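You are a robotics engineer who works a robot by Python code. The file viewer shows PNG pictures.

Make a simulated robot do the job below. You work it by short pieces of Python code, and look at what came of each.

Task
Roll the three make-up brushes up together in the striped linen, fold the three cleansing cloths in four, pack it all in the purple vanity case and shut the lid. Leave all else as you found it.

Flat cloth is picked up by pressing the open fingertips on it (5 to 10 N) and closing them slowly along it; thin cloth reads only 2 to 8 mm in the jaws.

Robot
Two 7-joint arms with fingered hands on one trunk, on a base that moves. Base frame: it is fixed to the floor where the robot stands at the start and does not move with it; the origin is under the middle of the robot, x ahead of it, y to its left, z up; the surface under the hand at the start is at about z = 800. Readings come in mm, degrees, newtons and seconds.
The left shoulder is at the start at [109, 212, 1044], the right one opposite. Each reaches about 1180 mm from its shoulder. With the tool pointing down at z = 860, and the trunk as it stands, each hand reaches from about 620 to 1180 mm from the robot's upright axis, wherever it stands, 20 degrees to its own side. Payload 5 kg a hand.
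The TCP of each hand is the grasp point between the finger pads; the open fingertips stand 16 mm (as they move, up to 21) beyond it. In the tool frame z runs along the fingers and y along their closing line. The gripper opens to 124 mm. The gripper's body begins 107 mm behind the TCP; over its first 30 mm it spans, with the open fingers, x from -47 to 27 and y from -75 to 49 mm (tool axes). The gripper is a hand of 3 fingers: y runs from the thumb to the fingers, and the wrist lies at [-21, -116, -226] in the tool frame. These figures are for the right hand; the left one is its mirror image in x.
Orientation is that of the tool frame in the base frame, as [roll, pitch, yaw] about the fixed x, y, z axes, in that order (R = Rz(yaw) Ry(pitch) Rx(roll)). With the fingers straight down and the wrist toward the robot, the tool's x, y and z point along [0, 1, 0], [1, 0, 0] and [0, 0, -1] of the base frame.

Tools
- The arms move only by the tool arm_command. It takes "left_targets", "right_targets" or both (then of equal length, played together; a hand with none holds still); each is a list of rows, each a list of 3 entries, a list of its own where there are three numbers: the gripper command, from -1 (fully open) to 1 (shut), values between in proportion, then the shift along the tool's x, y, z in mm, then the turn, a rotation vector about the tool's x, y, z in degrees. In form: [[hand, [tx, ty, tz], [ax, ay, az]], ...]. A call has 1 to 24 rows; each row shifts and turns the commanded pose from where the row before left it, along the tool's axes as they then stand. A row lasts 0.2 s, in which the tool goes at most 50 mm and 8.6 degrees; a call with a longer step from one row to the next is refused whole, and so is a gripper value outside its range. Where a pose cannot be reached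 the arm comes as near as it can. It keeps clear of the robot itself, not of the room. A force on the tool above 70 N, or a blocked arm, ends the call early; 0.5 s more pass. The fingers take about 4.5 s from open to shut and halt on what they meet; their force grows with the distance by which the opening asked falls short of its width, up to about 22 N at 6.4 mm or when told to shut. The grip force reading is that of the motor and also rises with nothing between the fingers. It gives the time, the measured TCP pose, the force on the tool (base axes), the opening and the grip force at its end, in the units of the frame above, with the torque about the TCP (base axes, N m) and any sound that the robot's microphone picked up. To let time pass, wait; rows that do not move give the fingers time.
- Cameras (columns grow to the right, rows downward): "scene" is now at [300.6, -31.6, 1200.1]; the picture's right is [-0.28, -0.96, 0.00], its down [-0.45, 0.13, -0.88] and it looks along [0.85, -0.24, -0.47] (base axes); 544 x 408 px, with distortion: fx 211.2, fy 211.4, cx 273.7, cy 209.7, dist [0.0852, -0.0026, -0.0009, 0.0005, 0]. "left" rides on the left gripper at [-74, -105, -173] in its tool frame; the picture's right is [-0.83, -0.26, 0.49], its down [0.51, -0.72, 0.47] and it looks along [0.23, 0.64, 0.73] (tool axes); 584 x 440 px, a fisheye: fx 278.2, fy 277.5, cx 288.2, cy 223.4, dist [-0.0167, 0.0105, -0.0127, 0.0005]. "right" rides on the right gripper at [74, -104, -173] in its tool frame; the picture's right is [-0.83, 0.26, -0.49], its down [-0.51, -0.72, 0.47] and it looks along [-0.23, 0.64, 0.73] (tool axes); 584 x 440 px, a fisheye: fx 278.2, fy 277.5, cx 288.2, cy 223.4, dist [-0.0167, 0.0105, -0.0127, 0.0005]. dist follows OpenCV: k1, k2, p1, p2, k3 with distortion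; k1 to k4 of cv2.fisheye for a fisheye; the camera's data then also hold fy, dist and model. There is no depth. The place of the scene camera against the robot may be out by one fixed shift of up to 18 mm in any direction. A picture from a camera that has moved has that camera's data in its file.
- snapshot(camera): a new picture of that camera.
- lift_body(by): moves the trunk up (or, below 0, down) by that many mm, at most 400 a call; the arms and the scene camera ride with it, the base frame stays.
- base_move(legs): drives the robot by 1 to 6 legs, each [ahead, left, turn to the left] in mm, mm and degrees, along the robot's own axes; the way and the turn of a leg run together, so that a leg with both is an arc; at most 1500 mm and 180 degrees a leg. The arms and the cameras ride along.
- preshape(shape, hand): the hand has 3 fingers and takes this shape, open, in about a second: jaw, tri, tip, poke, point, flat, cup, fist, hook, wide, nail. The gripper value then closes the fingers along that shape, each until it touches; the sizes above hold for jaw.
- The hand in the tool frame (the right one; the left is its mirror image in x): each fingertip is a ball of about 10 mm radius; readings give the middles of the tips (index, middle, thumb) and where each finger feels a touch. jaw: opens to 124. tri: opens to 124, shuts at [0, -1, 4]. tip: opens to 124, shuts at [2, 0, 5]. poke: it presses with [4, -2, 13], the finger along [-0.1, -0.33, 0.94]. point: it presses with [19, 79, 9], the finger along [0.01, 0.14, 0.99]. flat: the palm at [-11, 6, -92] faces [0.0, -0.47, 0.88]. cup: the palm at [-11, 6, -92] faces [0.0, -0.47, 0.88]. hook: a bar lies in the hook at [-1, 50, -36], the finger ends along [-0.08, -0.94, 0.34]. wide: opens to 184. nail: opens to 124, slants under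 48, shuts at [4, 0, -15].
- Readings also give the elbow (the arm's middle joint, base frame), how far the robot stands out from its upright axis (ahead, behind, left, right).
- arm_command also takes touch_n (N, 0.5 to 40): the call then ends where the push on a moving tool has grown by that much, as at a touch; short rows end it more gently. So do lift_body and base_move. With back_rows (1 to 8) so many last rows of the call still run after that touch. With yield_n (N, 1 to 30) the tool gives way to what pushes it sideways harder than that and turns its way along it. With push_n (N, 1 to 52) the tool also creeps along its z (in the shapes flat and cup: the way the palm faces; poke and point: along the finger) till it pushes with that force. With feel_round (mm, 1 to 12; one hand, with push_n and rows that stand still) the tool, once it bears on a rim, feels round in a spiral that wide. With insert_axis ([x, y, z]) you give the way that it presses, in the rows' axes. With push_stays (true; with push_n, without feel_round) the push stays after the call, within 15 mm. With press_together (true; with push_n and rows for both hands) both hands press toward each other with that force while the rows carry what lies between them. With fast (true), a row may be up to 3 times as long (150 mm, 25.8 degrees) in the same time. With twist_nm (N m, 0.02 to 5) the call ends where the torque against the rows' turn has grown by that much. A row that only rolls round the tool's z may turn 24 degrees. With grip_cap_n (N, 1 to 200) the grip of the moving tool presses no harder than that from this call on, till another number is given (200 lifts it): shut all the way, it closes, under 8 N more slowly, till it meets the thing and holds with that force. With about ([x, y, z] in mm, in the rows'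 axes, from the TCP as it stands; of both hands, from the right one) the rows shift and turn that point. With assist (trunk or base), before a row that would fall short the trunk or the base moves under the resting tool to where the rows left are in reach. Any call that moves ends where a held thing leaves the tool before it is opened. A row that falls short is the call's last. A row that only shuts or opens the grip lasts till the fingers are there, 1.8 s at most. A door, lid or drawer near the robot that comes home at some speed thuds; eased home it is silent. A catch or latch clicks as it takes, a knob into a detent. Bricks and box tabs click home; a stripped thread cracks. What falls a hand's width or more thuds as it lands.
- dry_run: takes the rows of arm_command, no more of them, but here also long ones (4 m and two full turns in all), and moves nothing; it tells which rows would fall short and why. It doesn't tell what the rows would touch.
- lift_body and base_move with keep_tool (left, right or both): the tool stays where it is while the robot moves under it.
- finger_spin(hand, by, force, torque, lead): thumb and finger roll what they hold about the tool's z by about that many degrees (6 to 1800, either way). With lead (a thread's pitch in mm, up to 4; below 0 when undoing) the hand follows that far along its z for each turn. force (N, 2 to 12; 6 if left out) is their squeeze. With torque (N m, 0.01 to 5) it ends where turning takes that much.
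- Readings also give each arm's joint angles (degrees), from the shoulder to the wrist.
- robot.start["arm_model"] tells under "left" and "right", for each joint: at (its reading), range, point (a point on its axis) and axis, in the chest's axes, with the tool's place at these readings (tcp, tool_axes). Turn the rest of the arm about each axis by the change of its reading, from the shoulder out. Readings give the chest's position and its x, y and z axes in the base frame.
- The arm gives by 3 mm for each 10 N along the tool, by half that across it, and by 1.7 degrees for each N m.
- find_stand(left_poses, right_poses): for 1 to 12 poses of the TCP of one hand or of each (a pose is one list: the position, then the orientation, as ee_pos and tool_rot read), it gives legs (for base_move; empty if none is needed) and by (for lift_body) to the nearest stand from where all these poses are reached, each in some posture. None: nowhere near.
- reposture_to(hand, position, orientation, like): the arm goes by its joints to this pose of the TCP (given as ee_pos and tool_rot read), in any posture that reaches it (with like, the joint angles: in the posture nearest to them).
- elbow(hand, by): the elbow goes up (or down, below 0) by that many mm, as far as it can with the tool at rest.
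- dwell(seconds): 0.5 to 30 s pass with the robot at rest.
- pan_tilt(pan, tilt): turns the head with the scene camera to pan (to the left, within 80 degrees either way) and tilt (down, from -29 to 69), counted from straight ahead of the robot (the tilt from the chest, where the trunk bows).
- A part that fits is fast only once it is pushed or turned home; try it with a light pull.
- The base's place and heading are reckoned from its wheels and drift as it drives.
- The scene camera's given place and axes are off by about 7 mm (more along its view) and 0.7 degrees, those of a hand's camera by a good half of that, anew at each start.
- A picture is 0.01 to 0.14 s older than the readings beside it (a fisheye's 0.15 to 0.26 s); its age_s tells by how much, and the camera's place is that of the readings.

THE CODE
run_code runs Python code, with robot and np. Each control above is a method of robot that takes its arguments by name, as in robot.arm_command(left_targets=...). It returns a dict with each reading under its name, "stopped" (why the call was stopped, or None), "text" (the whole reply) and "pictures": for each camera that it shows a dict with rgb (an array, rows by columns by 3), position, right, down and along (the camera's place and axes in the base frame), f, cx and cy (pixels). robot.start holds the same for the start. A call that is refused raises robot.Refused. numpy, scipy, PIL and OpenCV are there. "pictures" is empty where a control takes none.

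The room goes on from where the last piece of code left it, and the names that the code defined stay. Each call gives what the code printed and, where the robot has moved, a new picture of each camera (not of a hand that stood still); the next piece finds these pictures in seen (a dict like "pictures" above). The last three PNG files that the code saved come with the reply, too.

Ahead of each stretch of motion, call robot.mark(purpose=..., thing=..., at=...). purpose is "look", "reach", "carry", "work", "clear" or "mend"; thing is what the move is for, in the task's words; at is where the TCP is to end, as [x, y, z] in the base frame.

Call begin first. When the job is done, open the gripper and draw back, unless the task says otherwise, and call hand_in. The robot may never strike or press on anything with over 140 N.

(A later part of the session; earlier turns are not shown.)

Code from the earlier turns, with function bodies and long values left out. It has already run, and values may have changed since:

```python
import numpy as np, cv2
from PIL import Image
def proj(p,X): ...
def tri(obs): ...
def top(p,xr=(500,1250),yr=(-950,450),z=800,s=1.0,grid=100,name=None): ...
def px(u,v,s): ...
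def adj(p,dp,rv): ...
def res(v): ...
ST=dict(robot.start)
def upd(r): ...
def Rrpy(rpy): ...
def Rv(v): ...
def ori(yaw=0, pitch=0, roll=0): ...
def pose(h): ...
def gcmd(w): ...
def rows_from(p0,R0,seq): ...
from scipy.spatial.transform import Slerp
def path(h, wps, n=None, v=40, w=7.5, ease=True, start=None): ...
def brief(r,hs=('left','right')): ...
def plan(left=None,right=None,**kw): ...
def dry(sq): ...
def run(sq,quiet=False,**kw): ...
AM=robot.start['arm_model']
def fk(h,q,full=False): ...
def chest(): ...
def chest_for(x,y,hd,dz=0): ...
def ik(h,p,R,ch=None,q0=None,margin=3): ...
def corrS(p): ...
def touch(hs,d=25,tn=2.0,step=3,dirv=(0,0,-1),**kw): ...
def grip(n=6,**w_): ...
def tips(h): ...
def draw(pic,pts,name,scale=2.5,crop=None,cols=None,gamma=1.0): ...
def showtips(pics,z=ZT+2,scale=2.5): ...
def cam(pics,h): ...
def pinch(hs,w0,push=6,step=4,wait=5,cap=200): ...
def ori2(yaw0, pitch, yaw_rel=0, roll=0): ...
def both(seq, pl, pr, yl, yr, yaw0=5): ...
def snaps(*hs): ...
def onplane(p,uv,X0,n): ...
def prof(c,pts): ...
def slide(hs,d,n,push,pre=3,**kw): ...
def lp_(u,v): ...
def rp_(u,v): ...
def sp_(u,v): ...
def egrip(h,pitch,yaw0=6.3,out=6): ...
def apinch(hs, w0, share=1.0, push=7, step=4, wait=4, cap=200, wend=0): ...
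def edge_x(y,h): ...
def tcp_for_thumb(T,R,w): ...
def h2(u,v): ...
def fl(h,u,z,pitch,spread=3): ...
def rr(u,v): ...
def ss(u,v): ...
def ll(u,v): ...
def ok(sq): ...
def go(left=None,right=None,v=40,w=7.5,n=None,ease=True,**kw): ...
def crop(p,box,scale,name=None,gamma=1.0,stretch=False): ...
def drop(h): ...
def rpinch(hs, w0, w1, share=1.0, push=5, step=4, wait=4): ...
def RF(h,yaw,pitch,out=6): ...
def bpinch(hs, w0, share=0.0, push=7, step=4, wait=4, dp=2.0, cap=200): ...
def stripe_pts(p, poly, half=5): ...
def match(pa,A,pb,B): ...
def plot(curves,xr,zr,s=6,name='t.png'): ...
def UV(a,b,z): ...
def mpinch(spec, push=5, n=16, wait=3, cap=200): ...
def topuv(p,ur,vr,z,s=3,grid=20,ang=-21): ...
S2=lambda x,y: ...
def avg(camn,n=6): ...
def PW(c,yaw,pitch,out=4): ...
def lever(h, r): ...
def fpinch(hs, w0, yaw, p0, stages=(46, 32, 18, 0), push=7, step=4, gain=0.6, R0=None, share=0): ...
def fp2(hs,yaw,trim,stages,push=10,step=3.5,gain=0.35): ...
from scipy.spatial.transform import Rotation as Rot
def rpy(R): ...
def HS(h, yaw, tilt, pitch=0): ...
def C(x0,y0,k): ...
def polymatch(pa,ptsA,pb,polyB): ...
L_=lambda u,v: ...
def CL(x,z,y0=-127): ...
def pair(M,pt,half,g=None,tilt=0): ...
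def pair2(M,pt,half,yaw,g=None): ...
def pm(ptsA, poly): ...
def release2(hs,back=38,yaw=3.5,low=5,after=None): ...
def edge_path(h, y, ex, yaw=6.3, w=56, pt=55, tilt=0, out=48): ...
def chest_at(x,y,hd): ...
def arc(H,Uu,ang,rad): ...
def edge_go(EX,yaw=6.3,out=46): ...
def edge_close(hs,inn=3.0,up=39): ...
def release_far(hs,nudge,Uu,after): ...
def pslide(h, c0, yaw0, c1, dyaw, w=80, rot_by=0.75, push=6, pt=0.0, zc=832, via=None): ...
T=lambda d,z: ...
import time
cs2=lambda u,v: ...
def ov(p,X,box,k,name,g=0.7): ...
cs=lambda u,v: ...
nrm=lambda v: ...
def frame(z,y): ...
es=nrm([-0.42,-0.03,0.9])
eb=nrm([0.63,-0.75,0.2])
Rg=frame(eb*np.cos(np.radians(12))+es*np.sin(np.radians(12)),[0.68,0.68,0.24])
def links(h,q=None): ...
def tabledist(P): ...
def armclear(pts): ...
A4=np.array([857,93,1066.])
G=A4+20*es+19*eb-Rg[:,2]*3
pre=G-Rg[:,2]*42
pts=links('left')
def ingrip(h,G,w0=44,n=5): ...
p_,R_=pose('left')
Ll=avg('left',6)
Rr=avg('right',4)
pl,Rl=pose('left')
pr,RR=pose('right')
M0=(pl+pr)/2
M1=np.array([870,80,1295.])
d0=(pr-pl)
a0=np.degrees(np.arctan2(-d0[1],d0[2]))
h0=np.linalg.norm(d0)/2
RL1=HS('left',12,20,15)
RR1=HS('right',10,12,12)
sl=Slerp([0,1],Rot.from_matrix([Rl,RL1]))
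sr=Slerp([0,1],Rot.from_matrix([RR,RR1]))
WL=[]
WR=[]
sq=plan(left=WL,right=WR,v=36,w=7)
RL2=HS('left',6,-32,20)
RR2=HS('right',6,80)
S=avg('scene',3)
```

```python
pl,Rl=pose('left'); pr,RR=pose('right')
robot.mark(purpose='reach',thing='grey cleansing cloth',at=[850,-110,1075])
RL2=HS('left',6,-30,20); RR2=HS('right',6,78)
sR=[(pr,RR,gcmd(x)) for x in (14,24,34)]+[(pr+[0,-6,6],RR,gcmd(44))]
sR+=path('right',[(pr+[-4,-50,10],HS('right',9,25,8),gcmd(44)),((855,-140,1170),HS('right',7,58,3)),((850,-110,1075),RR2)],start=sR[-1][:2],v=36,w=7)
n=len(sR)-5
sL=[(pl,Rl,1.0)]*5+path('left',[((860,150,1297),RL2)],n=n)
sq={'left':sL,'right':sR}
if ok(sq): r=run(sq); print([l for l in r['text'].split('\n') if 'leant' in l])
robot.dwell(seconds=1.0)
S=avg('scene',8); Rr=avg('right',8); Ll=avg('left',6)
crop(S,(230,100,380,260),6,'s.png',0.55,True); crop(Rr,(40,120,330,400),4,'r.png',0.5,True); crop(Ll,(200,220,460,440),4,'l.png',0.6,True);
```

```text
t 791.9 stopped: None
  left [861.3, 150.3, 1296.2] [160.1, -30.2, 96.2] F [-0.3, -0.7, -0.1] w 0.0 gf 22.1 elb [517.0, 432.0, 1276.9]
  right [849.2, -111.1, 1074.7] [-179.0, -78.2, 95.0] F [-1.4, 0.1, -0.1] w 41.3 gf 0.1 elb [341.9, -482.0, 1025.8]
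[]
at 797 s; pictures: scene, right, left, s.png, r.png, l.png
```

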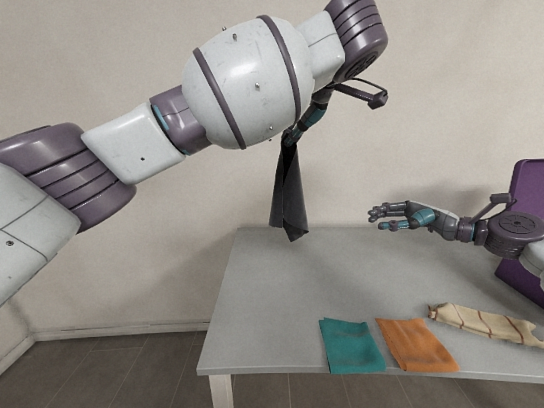

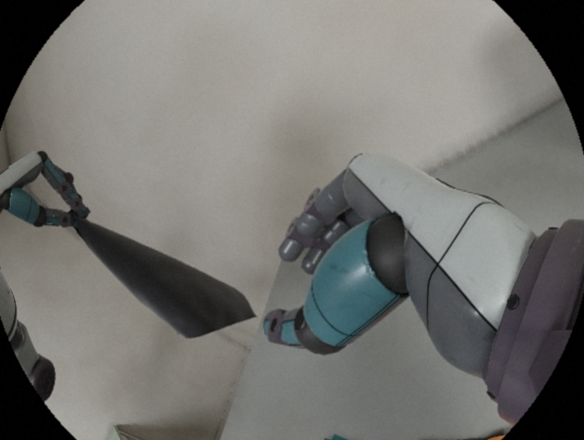

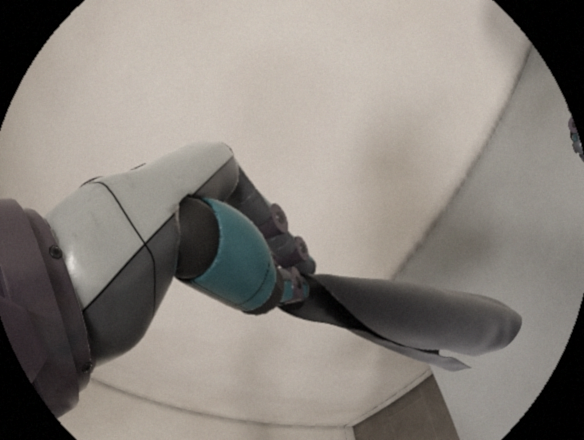

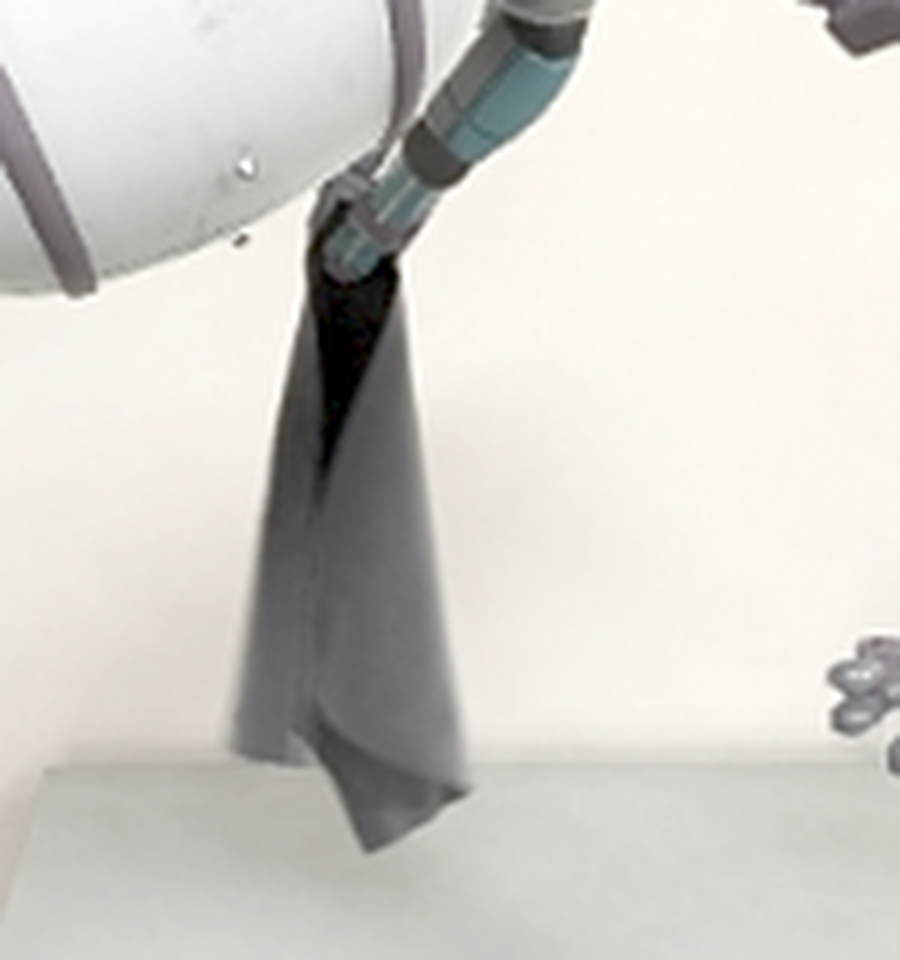

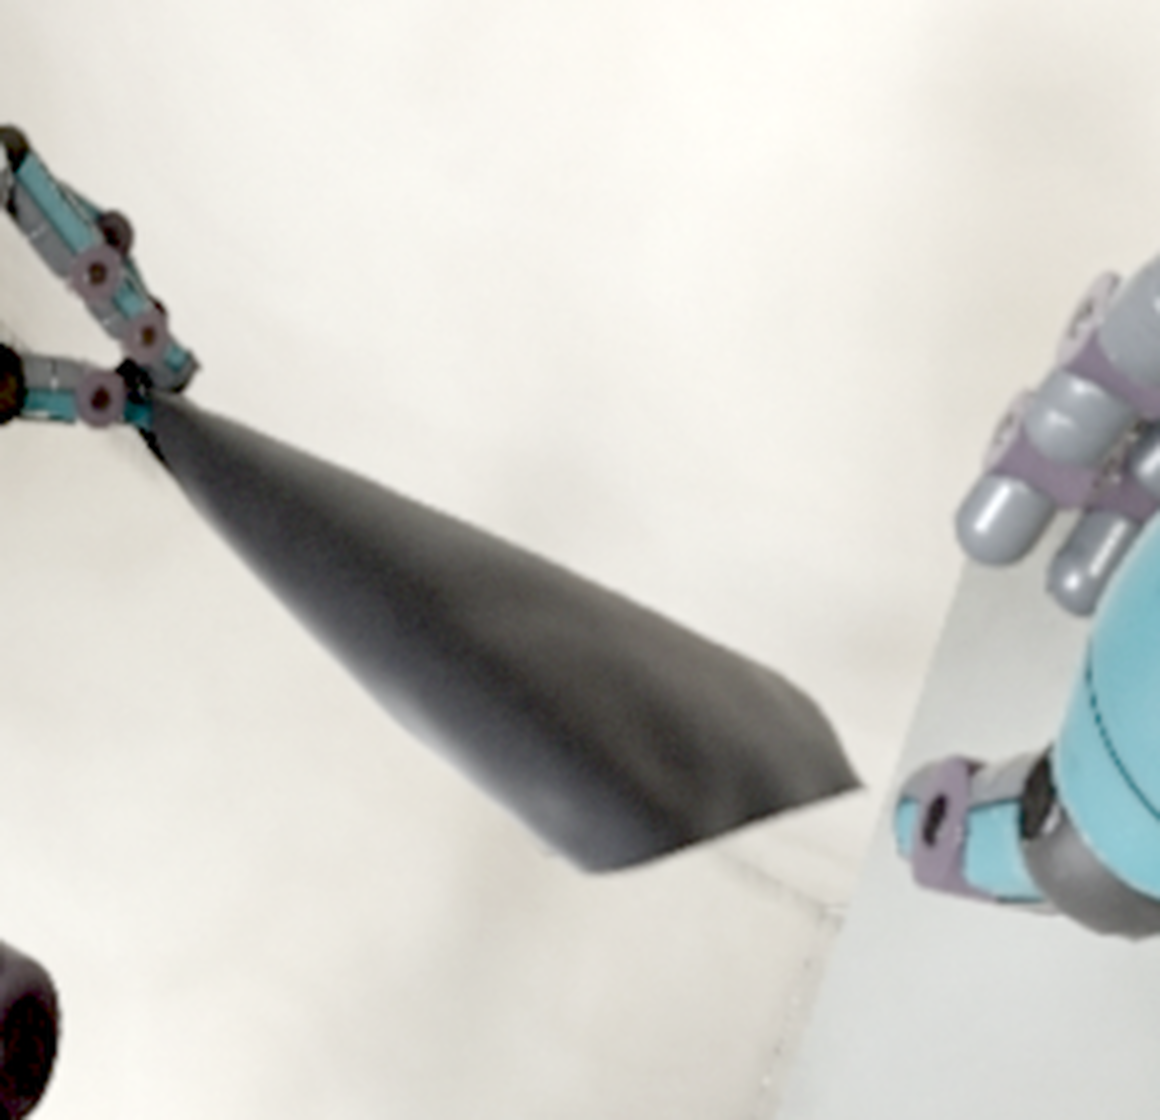

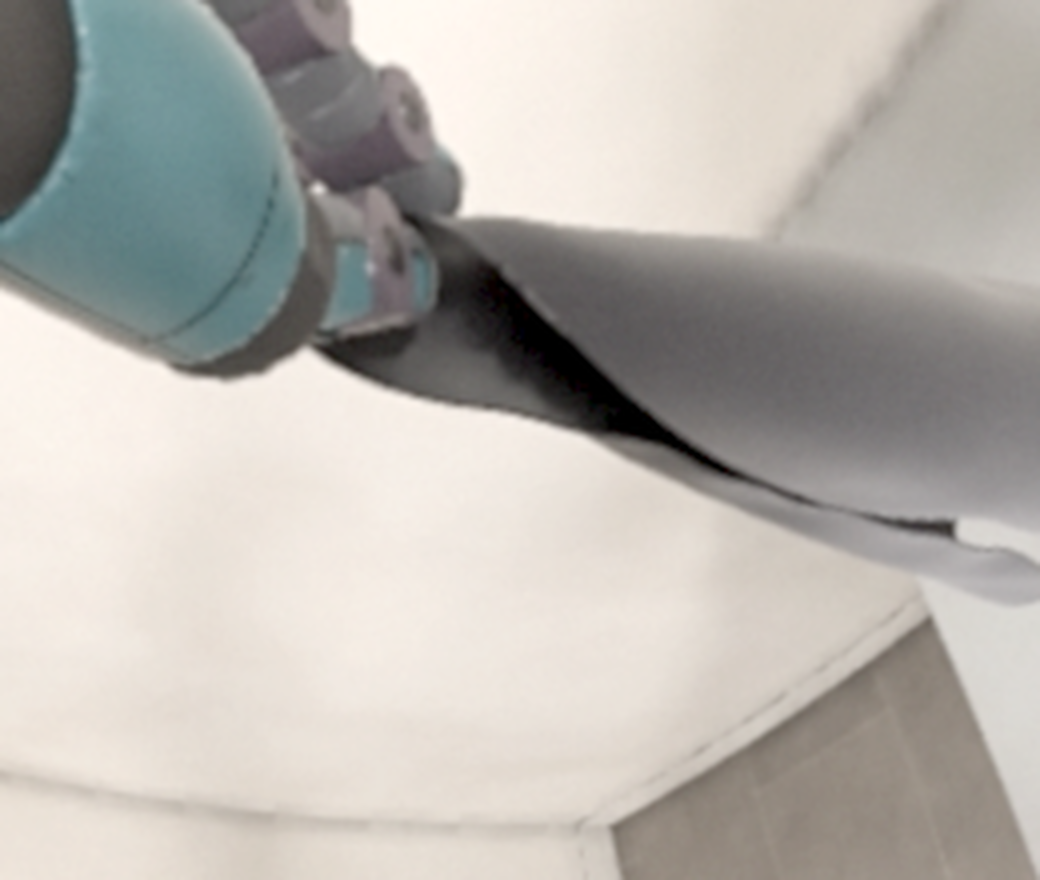

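```python
S=avg('scene',14); Ll=avg('left',10)
crop(S,(260,170,320,250),13,'s.png',0.6,True); crop(Ll,(330,270,535,390),6,'l.png',0.8,True); crop(Rr,(130,260,270,350),8,'r.png',0.45,True);
```

```text
at 797 s; pictures: s.png, l.png, r.png
```

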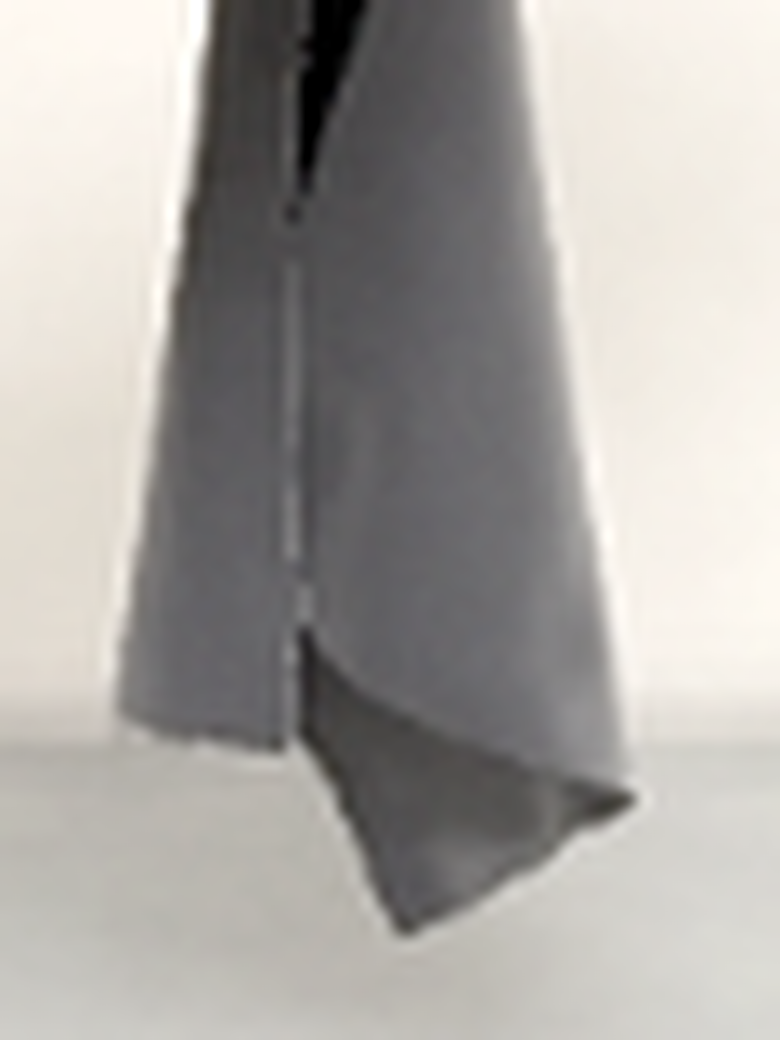

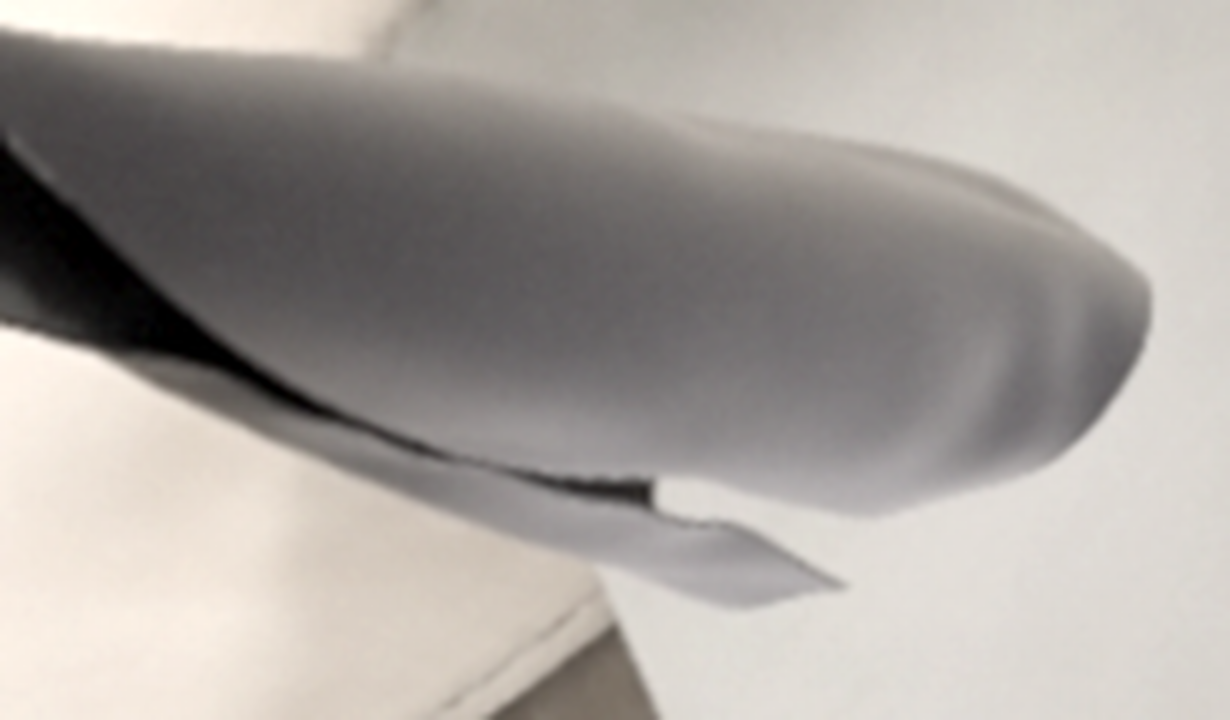

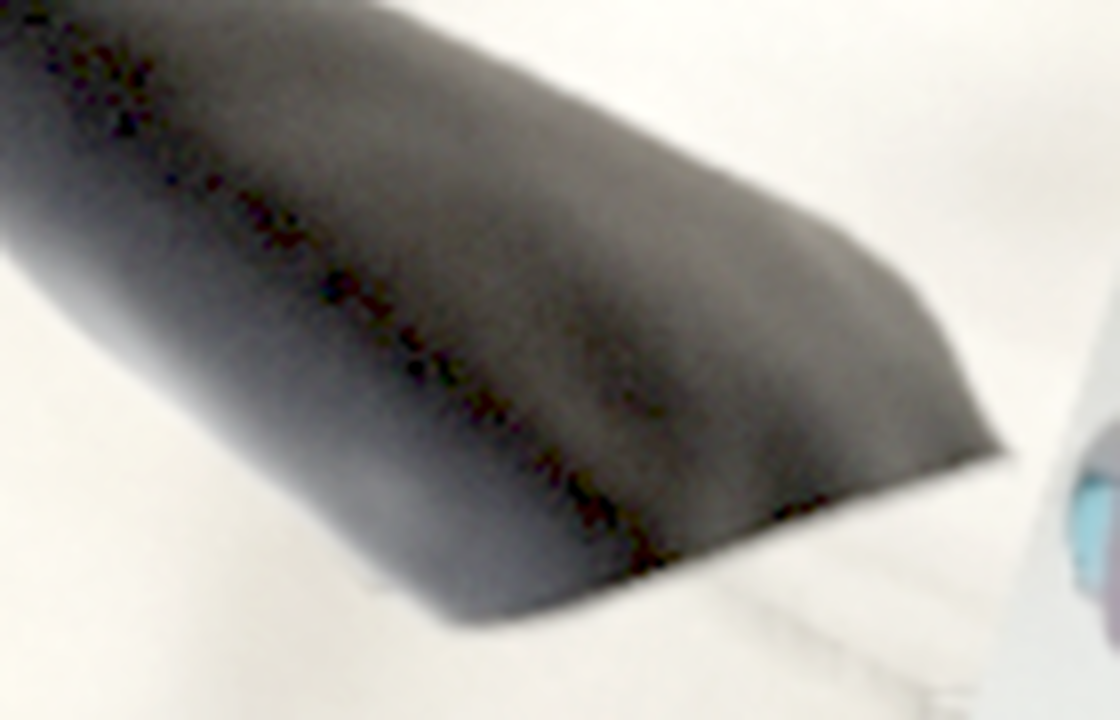

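```python
cl=C(330,270,6); cr=C(130,260,8)
TT=np.vstack([tips('left'),tips('right')])
ov(S,TT,(260,110,420,250),7,'s.png')
cs=lambda u,v:(260+u/13-0.5-2.0,170+v/13-0.5)
for nm,a,b in [('A3',(848,588),(285,752)),('A',(652,480),(302,625))]:
    X,e=tri([(Ll,cl(*a)),(S,cs(*b))]); print(nm,X.round(),e,((proj(Rr,X)[0]+0.5-[130,260])*8).round())
print('B',tri([(Rr,cr(1018,457)),(S,cs(405,938))]))
print('rim',polymatch(Ll,[cl(*a) for a in [(720,482),(800,503),(870,518),(960,490),(1050,462),(1120,385),(1152,300)]],S,[cs(*b) for b in [(302,625),(350,690),(440,730),(540,770),(635,795)]]))
print('left edge',polymatch(Ll,[cl(*a) for a in [(100,352),(200,365),(320,415),(450,460),(600,500),(730,525),(848,588)]],S,[cs(*b) for b in [(300,-300),(302,0),(292,250),(292,500),(285,752)]]))
print('right edge',polymatch(Ll,[cl(*a) for a in [(10,140),(100,235),(200,325),(300,395),(400,435),(520,468)]],S,[cs(*b) for b in [(470,-280),(420,-130),(365,0),(310,180),(305,400),(302,625)]]))
print('left rim',polymatch(Ll,[cl(*a) for a in [(790,595),(740,608),(680,590)]],S,[cs(*b) for b in [(285,752),(200,738),(115,715)]]))
```

```text
A3 [ 802.  161. 1057.] [3.5, 3.5] [405. 578.]
A [ 834.  169. 1080.] [8.2, 8.2] [369. 380.]
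B (array([885.7, 137.6, 955.5]), [1.1, 1.1])
rim [(array([ 829.,  163., 1078.]), 1.4), (array([ 818.,  153., 1072.]), 0.0), (array([ 807.,  142., 1069.]), 0.1), (array([ 802.,  124., 1065.]), 0.1), (array([ 797.,  107., 1061.]), 0.1), (array([ 802.,   91., 1054.]), 0.1), (array([ 815.,   83., 1044.]), 2.8)]
left edge [(array([ 838.,  164., 1231.]), 0.1), (array([ 839.,  164., 1213.]), 0.2), (array([ 834.,  165., 1189.]), 0.1), (array([ 829.,  165., 1161.]), 0.0), (array([ 823.,  164., 1123.]), 0.0), (array([ 820.,  165., 1081.]), 0.1), (array([ 802.,  161., 1057.]), 3.5)]
right edge [(array([ 845.,  134., 1265.]), 0.1), (array([ 838.,  140., 1249.]), 0.1), (array([ 834.,  149., 1227.]), 0.1), (array([ 831.,  157., 1202.]), 0.1), (array([ 830.,  162., 1175.]), 0.1), (array([ 826.,  162., 1147.]), 0.1)]
left rim [(array([ 806.,  170., 1058.]), 0.0), (array([ 810.,  182., 1057.]), 0.0), (array([ 823.,  197., 1053.]), 0.0)]
at 797 s; pictures: s.png
```

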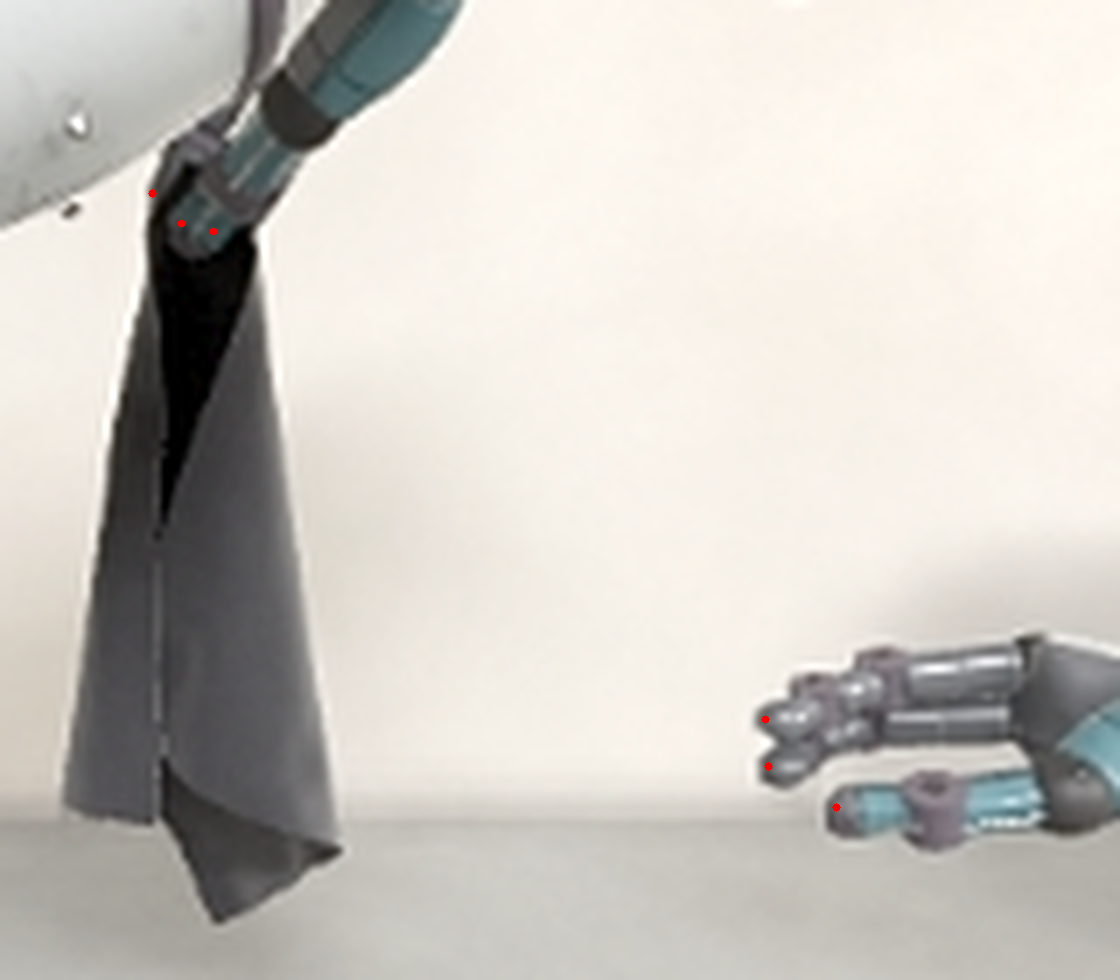

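```python
import scipy.sparse as sp, scipy.sparse.linalg as spl
N=23; Lc=267.; hgrid=Lc/(N-1)
ii,jj=np.meshgrid(range(N),range(N),indexing='ij'); UVc=np.c_[ii.ravel(),jj.ravel()]*hgrid   # u: toward A (right edge), v: toward A3
idx=lambda i,j:i*N+j
E=[];
for i in range(N):
    for j in range(N):
        if i+1<N:E.append((idx(i,j),idx(i+1,j),1.))
        if j+1<N:E.append((idx(i,j),idx(i,j+1),1.))
        if i+1<N and j+1<N: E+= [(idx(i,j),idx(i+1,j+1),.05),(idx(i+1,j),idx(i,j+1),.05)]
E=np.array(E); e0=E[:,0].astype(int); e1=E[:,1].astype(int); ew=E[:,2]; L0=np.linalg.norm(UVc[e0]-UVc[e1],axis=1)
De=sp.coo_matrix((np.r_[np.ones(len(E)),-np.ones(len(E))],(np.r_[range(len(E)),range(len(E))],np.r_[e0,e1])),shape=(len(E),N*N)).tocsr()
D2=sp.diags([1,-2,1],[0,1,2],shape=(N-2,N)); D1=sp.diags([-1,1],[0,1],shape=(N-1,N)); I_=sp.eye(N)
Bq=(sp.kron(D2,I_).T@sp.kron(D2,I_)+sp.kron(I_,D2).T@sp.kron(I_,D2)+2*sp.kron(D1,D1).T@sp.kron(D1,D1))/hgrid**2
clampi=np.where(np.linalg.norm(UVc-[22,22],axis=1)<17)[0]
def clamp_pos(R):
    # sheet in the jaw: v axis 12 deg from tool z; thumb presses it into a shallow V
    a=np.radians(12); ev=np.array([np.sin(a),0,np.cos(a)]); eu=np.array([-np.cos(a),0,np.sin(a)])
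    q=(UVc[clampi,:1]-22)*eu+(UVc[clampi,1:]-22)*ev; q[:,1]-=0.3*np.abs(q[:,0])
    return q@R.T
def solve(X,R,lb=28.,iters=400,ks=3e4,mu=0.02):
    m=hgrid**2; Db=lb**3
    pen=np.zeros(N*N); pen[clampi]=1e6
    Kb=sp.kron(Db*Bq+sp.diags(pen),sp.eye(3)).tocsr(); tgt=np.zeros((N*N,3)); tgt[clampi]=clamp_pos(R)
    rhs0=(pen[:,None]*tgt).ravel(); g=np.zeros((N*N,3)); g[:,2]=m; g=g.ravel()
    def en(X):
        l=np.linalg.norm(De@X,axis=1); x=X.ravel()
        return .5*ks*np.sum(ew*(l-L0)**2)+.5*Db*np.sum(X*(Bq@X))+.5*np.sum(pen[:,None]*(X-tgt)**2)+g@x
    D3=sp.kron(De,sp.eye(3)).tocsr(); lam=5.; Ecur=en(X)
    for it in range(iters):
        d=De@X; l=np.linalg.norm(d,axis=1); n=d/l[:,None]; T=ks*ew*(l-L0)
        gr=(De.T@(T[:,None]*n)).ravel()+Kb@X.ravel()-rhs0+g
        nn=n[:,:,None]*n[:,None,:]; blk=(ks*ew)[:,None,None]*nn+(np.maximum(T,0)/l)[:,None,None]*(np.eye(3)-nn)
        H=D3.T@sp.bsr_matrix((blk,np.arange(len(l)),np.arange(len(l)+1)))@D3+Kb
        dx=-spl.spsolve((H+lam*sp.eye(3*N*N)).tocsc(),gr).reshape(-1,3)
        t=1.
        while t>1e-3 and en(X+t*dx)>Ecur: t*=.5
        X=X+t*dx; Ecur=en(X); lam=max(mu,lam*.7)
        if np.abs(t*dx).max()<0.03 and it>15: break
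    return X,it
# start from a cone like the one seen
r_=np.linalg.norm(UVc,axis=1); th=np.arctan2(UVc[:,1],UVc[:,0])-np.pi/4; rho=np.radians(14)
ph=th/np.sin(rho); X0=np.c_[r_*np.sin(rho)*np.cos(ph),r_*np.sin(rho)*np.sin(ph),30-r_*np.cos(rho)]
t0=time.time(); Rl=pose('left')[1]
def rim(X): return np.vstack([X[[idx(N-1,j) for j in range(N)]],X[[idx(i,N-1) for i in range(N-2,-1,-1)]]])
def draw(Xs,name,labels):
    im=np.full((420,330*len(Xs),3),255,np.uint8)
    for k,X in enumerate(Xs):
        P=lambda q:(int(330*k+165-q[1]*1.3),int(200-q[0]*1.3))
        for ln,c in ((rim(X),(0,0,0)),(X[[idx(i,0) for i in range(N)]],(255,0,0)),(X[[idx(0,j) for j in range(N)]],(0,0,255))):
            for a,b in zip(ln[:-1],ln[1:]): cv2.line(im,P(a),P(b),c,2)
        cv2.putText(im,labels[k],(330*k+10,20),0,0.55,(0,0,0),1); cv2.putText(im,str(X[idx(N-1,0)].round()),(330*k+10,400),0,0.5,(255,0,0),1)
    Image.fromarray(im).save(name)
Xs=[]
for lb in (22,30,40):
    X,it=solve(X0.copy(),Rl,lb=lb,iters=150); Xs.append(X); print(lb,it,time.time()-t0)
draw(Xs,'a.png',['lb22','lb30','lb40'])
```

```text
22 70 1.768204927444458
30 31 2.5586931705474854
40 39 3.532687187194824
at 797 s; pictures: a.png
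```

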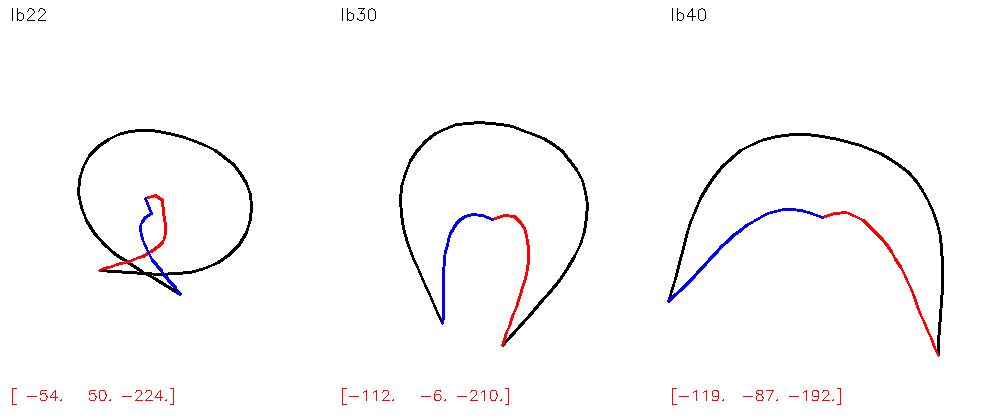

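```python
Xb,_=solve(X0.copy(),Rl,lb=21.5,iters=200)
def follow(X,seq,lb=21.5):
    out=[]
    for R in seq:
        X,it=solve(X,R,lb=lb,iters=120); out.append(X)
    return out
t0=time.time()
ps=[5,-10,-25,-40]; Xp=follow(Xb.copy(),[HS('left',6,-30,p) for p in ps]); draw(Xp,'a.png',[f'pitch {p}' for p in ps])
ts=[-45,-60,-75,-90]; Xt=follow(Xb.copy(),[HS('left',6,t,15) for t in ts]); draw(Xt,'b.png',[f'tilt {t}' for t in ts])
ts2=[-10,10,30,50]; Xu=follow(Xb.copy(),[HS('left',6,t,15) for t in ts2]); draw(Xu,'c.png',[f'tilt {t}' for t in ts2]); print(time.time()-t0)
```

```text
22.99884057044983
at 797 s; pictures: a.png, b.png, c.png
```

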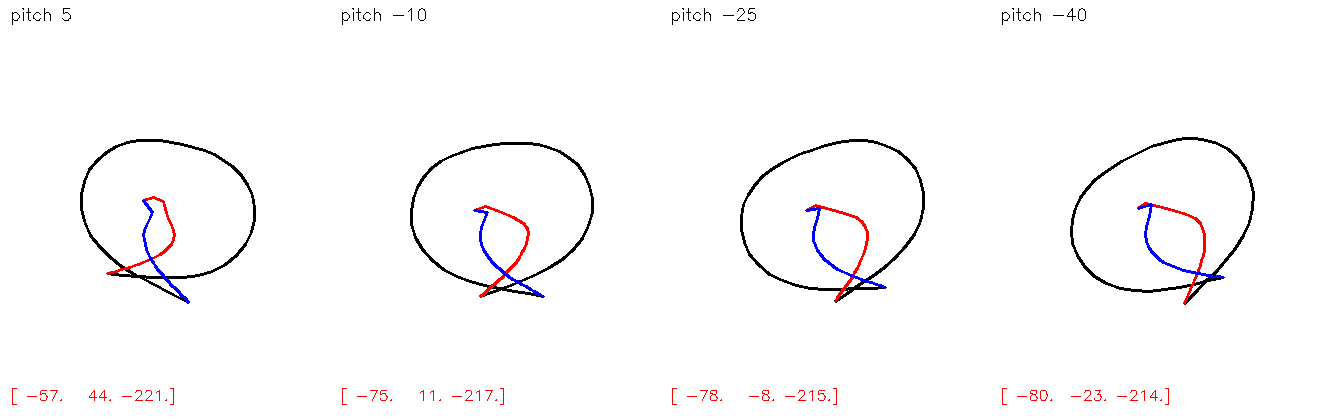

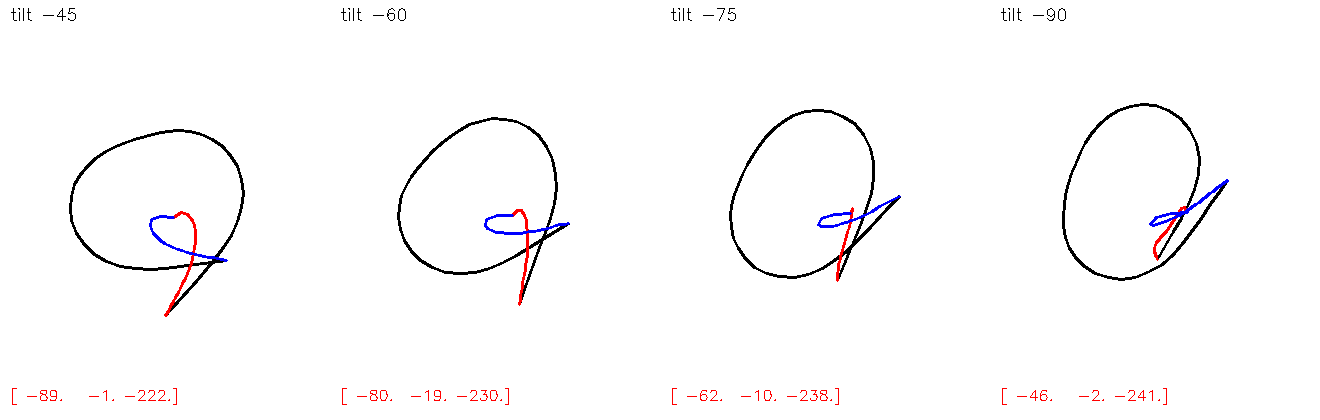

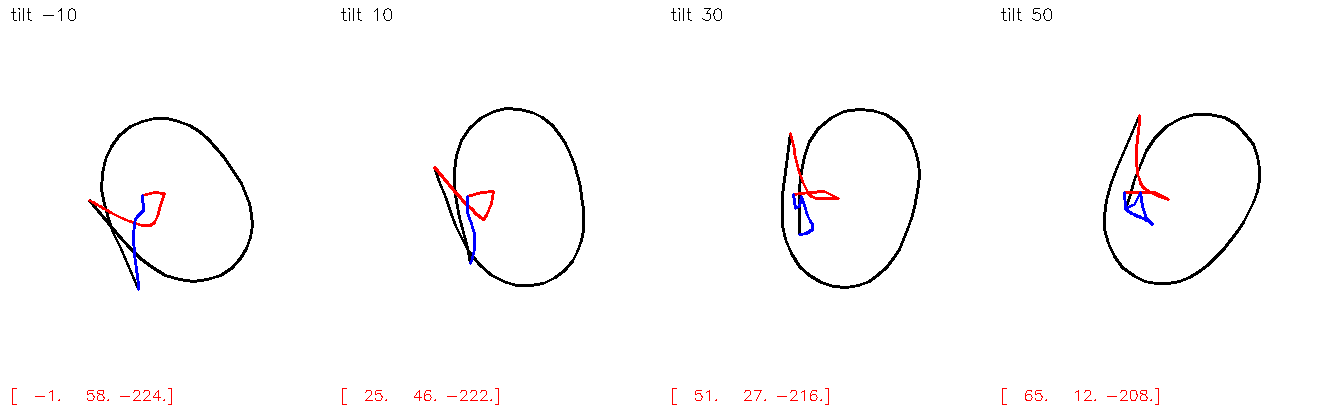

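```python
Rc=HS('right',-76,104); w=44
Tin=np.array([852,152,1241.]); Tpre=Tin-[52,0,10]
Pin=tcp_for_thumb(Tin,Rc,w); Ppre=tcp_for_thumb(Tpre,Rc,w)
q,e,ea,pts=ik('right',Pin,Rc); print(Pin.round(),q.round(),e,ea,pts.round()); print(AM['right']['range'])
camR=Pin+Rc@[74,-104,-173]; Lk=links('left'); print('cam',camR.round(), min(np.linalg.norm(np.linspace(Lk[4],Lk[5],30)-camR,axis=1)).round())
print(ik('right',[835,70,1085],HS('right',-60,88),q0=q))
pr,RR=pose('right')
sq=plan(right=[((790,-50,1130),HS('right',-30,88),gcmd(44)),((775,70,1205),HS('right',-66,100)),(Ppre,Rc)],v=34,w=7)
print(len(sq['right']),ok(sq))
```

```text
[ 857.  120. 1240.] [ 65.  -4. -26. 109. 118.  68. -43.] 0.0018576434214057605 0.0020972007587629063 [[  93.  -26. 1210.]
 [ 102. -109. 1210.]
 [ 184.  -89. 1094.]
 [ 398.  -24.  842.]
 [ 488.   49.  931.]
 [ 622.  181. 1165.]
 [ 671.  159. 1176.]]
[[-66.0, 170.0], [-23.0, 147.0], [-147.0, 147.0], [2.0, 144.0], [-164.0, 164.0], [-115.0, 115.0], [-172.0, 172.0]]
cam [ 652.  176. 1270.] 123.0
(array([ 52.6,  12.1, -24.2, 119.6, 147.4,  64.5, -52.2]), np.float64(0.0006103811322864003), np.float64(0.0007027943837731929), array([[  93.4,  -25.5, 1210.2],
       [ 102.3, -108.8, 1210.2],
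       [ 160.6, -132.7, 1081.2],
       [ 326.1, -171.1,  790.5],
       [ 426.3,  -95.7,  864.7],
       [ 581.3,   57.3, 1071.5],
       [ 635.8,   50.5, 1070. ]]))
14 True
at 797 s; pictures: scene
```

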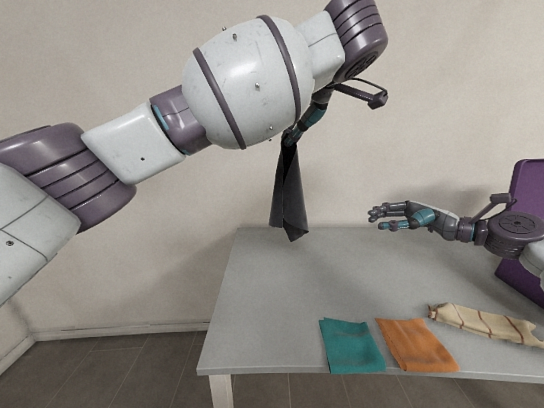

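```python
robot.mark(purpose='reach',thing='grey cleansing cloth',at=Pin.round().tolist())
r=run(sq); print([l for l in r['text'].split('\n') if 'leant' in l]); print(tips('right').round()); print(armclear(links('right')))
S=avg('scene',6); Rr=avg('right',8); Ll=avg('left',6)
ov(Rr,np.vstack([tips('right'),[Tin]]),(150,190,430,440),4,'r.png',0.5); ov(Ll,np.vstack([tips('right'),[Tin]]),(230,220,540,440),4,'l.png',0.7)
```

```text
t 801.3 stopped: None
  right [804.6, 121.0, 1229.3] [1.2, -75.9, -167.4] F [1.1, 1.5, -0.8] w 41.5 gf 0.1 elb [435.2, -117.8, 857.0]
[]
[[ 815.   91. 1240.]
 [ 820.   92. 1217.]
 [ 801.  153. 1231.]]
[(174, [477.0, -50.0, 912.0]), (178, [498.0, -16.0, 940.0]), (357, [570.0, 182.0, 1154.0])]
at 802 s; pictures: scene, right, r.png, l.png
```

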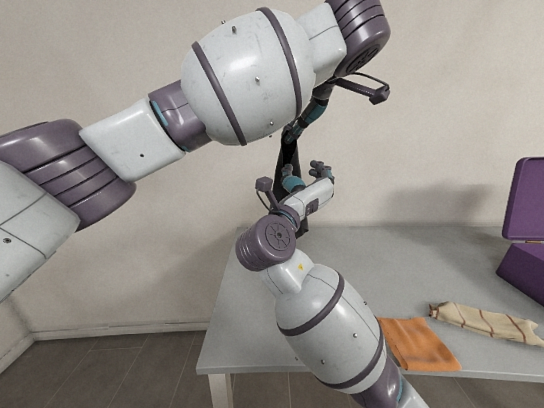

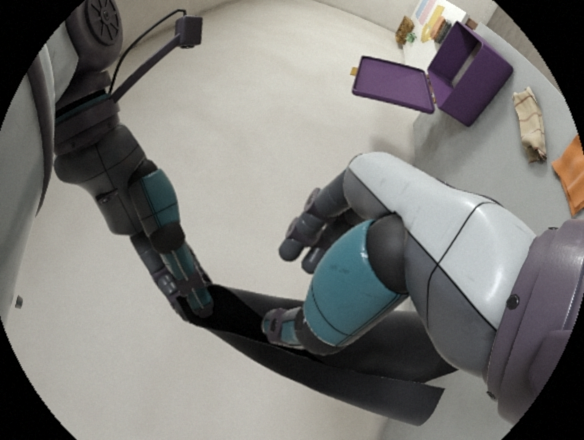

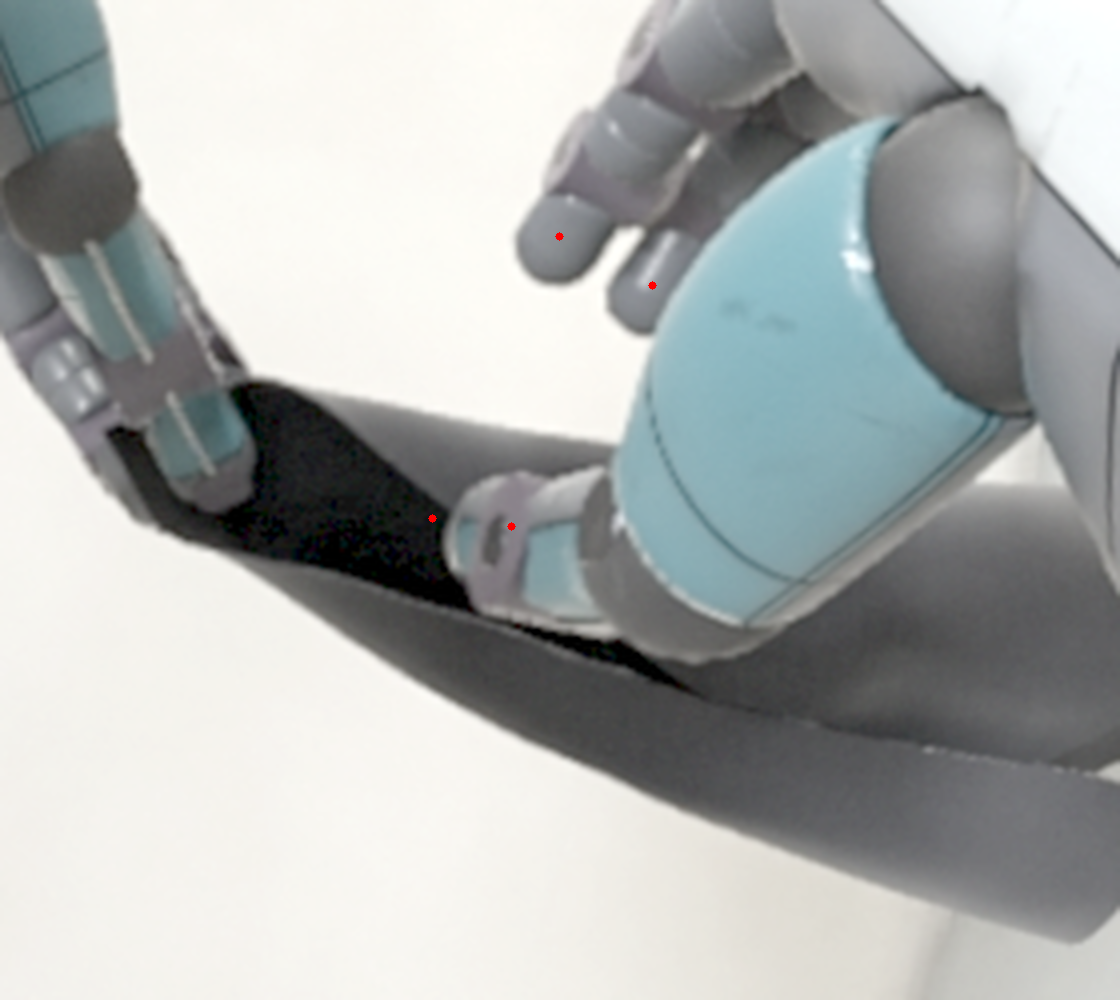

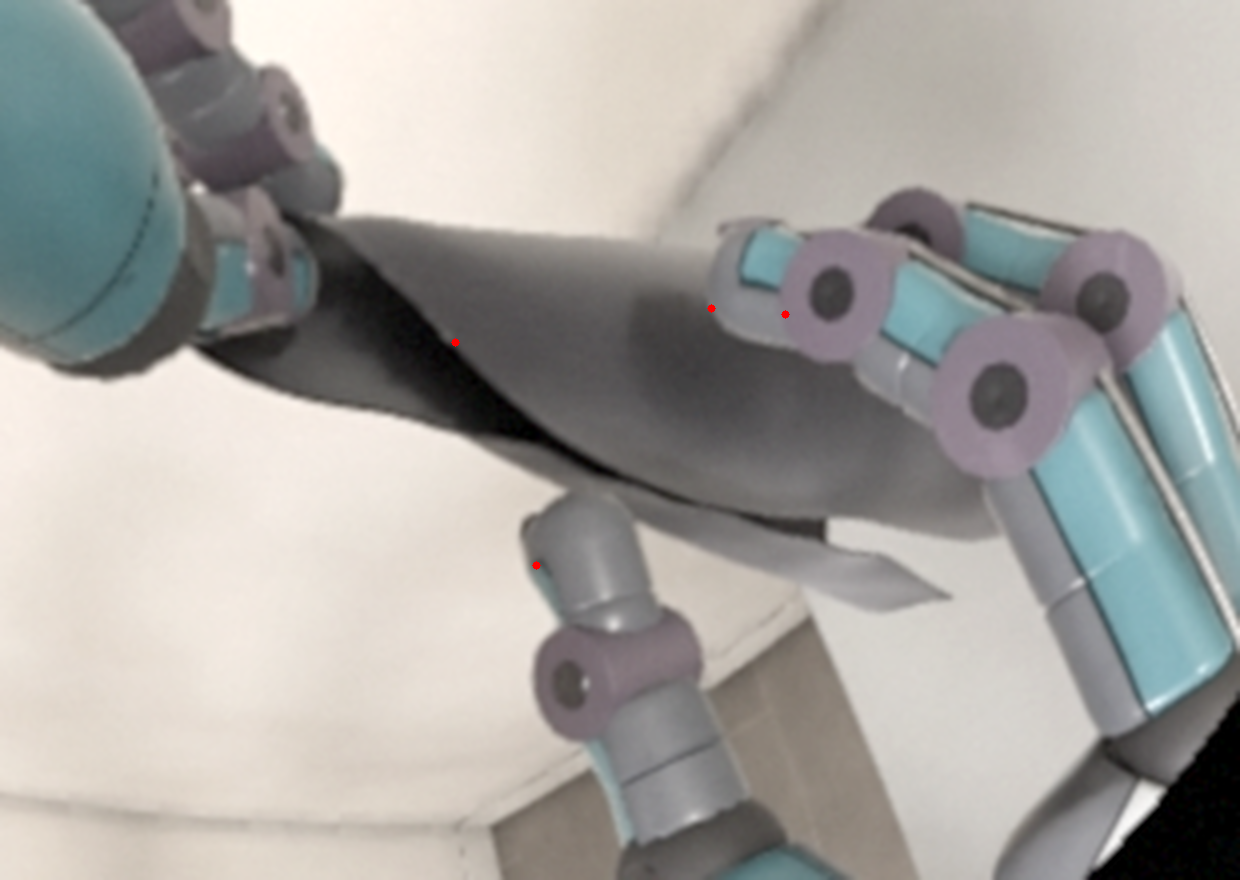

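```python
cr=C(150,190,4); cl0=C(230,220,4); cl=lambda u,v:cl0(u-44,v+22)
print('right edge',polymatch(Rr,[cr(*a) for a in [(280,385),(330,412),(380,455),(440,505),(660,665),(700,693)]],Ll,[cl(*b) for b in [(310,222),(345,235),(400,290),(455,345),(520,420),(590,462),(680,497)]]))
print('left edge',polymatch(Rr,[cr(*a) for a in [(240,555),(320,567),(400,593),(470,613),(560,650),(700,693)]],Ll,[cl(*b) for b in [(200,345),(290,395),(400,420),(460,435),(530,443),(590,470),(680,502)]]))
print('L thumb',tri([(Rr,cr(205,465)),(Ll,cl(275,275))]), tips('left').round())
```

```text
right edge [(array([ 847.,  137., 1284.]), 0.0), (array([ 839.,  140., 1271.]), 0.0), (array([ 834.,  145., 1257.]), 0.1), (array([ 828.,  151., 1242.]), 0.1), (array([ 826.,  168., 1188.]), 0.1), (array([ 827.,  172., 1177.]), 0.4)]
left edge [(array([ 839.,  176., 1277.]), 0.1), (array([ 836.,  172., 1260.]), 0.1), (array([ 835.,  171., 1243.]), 0.0), (array([ 835.,  170., 1228.]), 0.1), (array([ 832.,  171., 1208.]), 0.0), (array([ 826.,  172., 1178.]), 0.4)]
L thumb (array([ 853.9,  159.7, 1291.2]), [1.9, 1.9]) [[ 867.  142. 1287.]
 [ 864.  165. 1301.]
 [ 854.  154. 1292.]]
at 802 s; pictures: none, as the robot has not moved
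```

```python
Rc=pose('right')[1]
robot.mark(purpose='work',thing='grey cleansing cloth',at=[855,115,1195])
Tt=lambda T,w,R=Rc:(tcp_for_thumb(T,R,w),R,gcmd(w))
s=[Tt(T,w) for T,w in [([803,156,1237],44),([808,160,1245],44),([818,161,1249],44),([830,161,1250],42),([842,160,1250],38),([850,158,1249],32),([853,154,1245],26),([854,150,1237],22),([854,146,1226],20),([854,141,1213],20),([854,137,1202],20),([854,135,1196],20)]]
sq={'right':s}
if ok(sq): r=run(sq)
print(tips('right').round())
Rr=avg('right',6); Ll=avg('left',5)
crop(Rr,(120,190,480,440),3,'r.png',0.5,True); crop(Ll,(230,200,560,440),4,'l.png',0.7,True);
```

```text
t 804.7 stopped: None
  right [856.0, 115.8, 1195.5] [1.2, -75.9, -167.2] F [1.3, 1.4, -1.0] w 20.9 gf 0.0 elb [434.0, -129.0, 857.2]
[[ 862.  100. 1204.]
 [ 868.  100. 1182.]
 [ 853.  133. 1196.]]
at 805 s; pictures: scene, right, r.png, l.png
```

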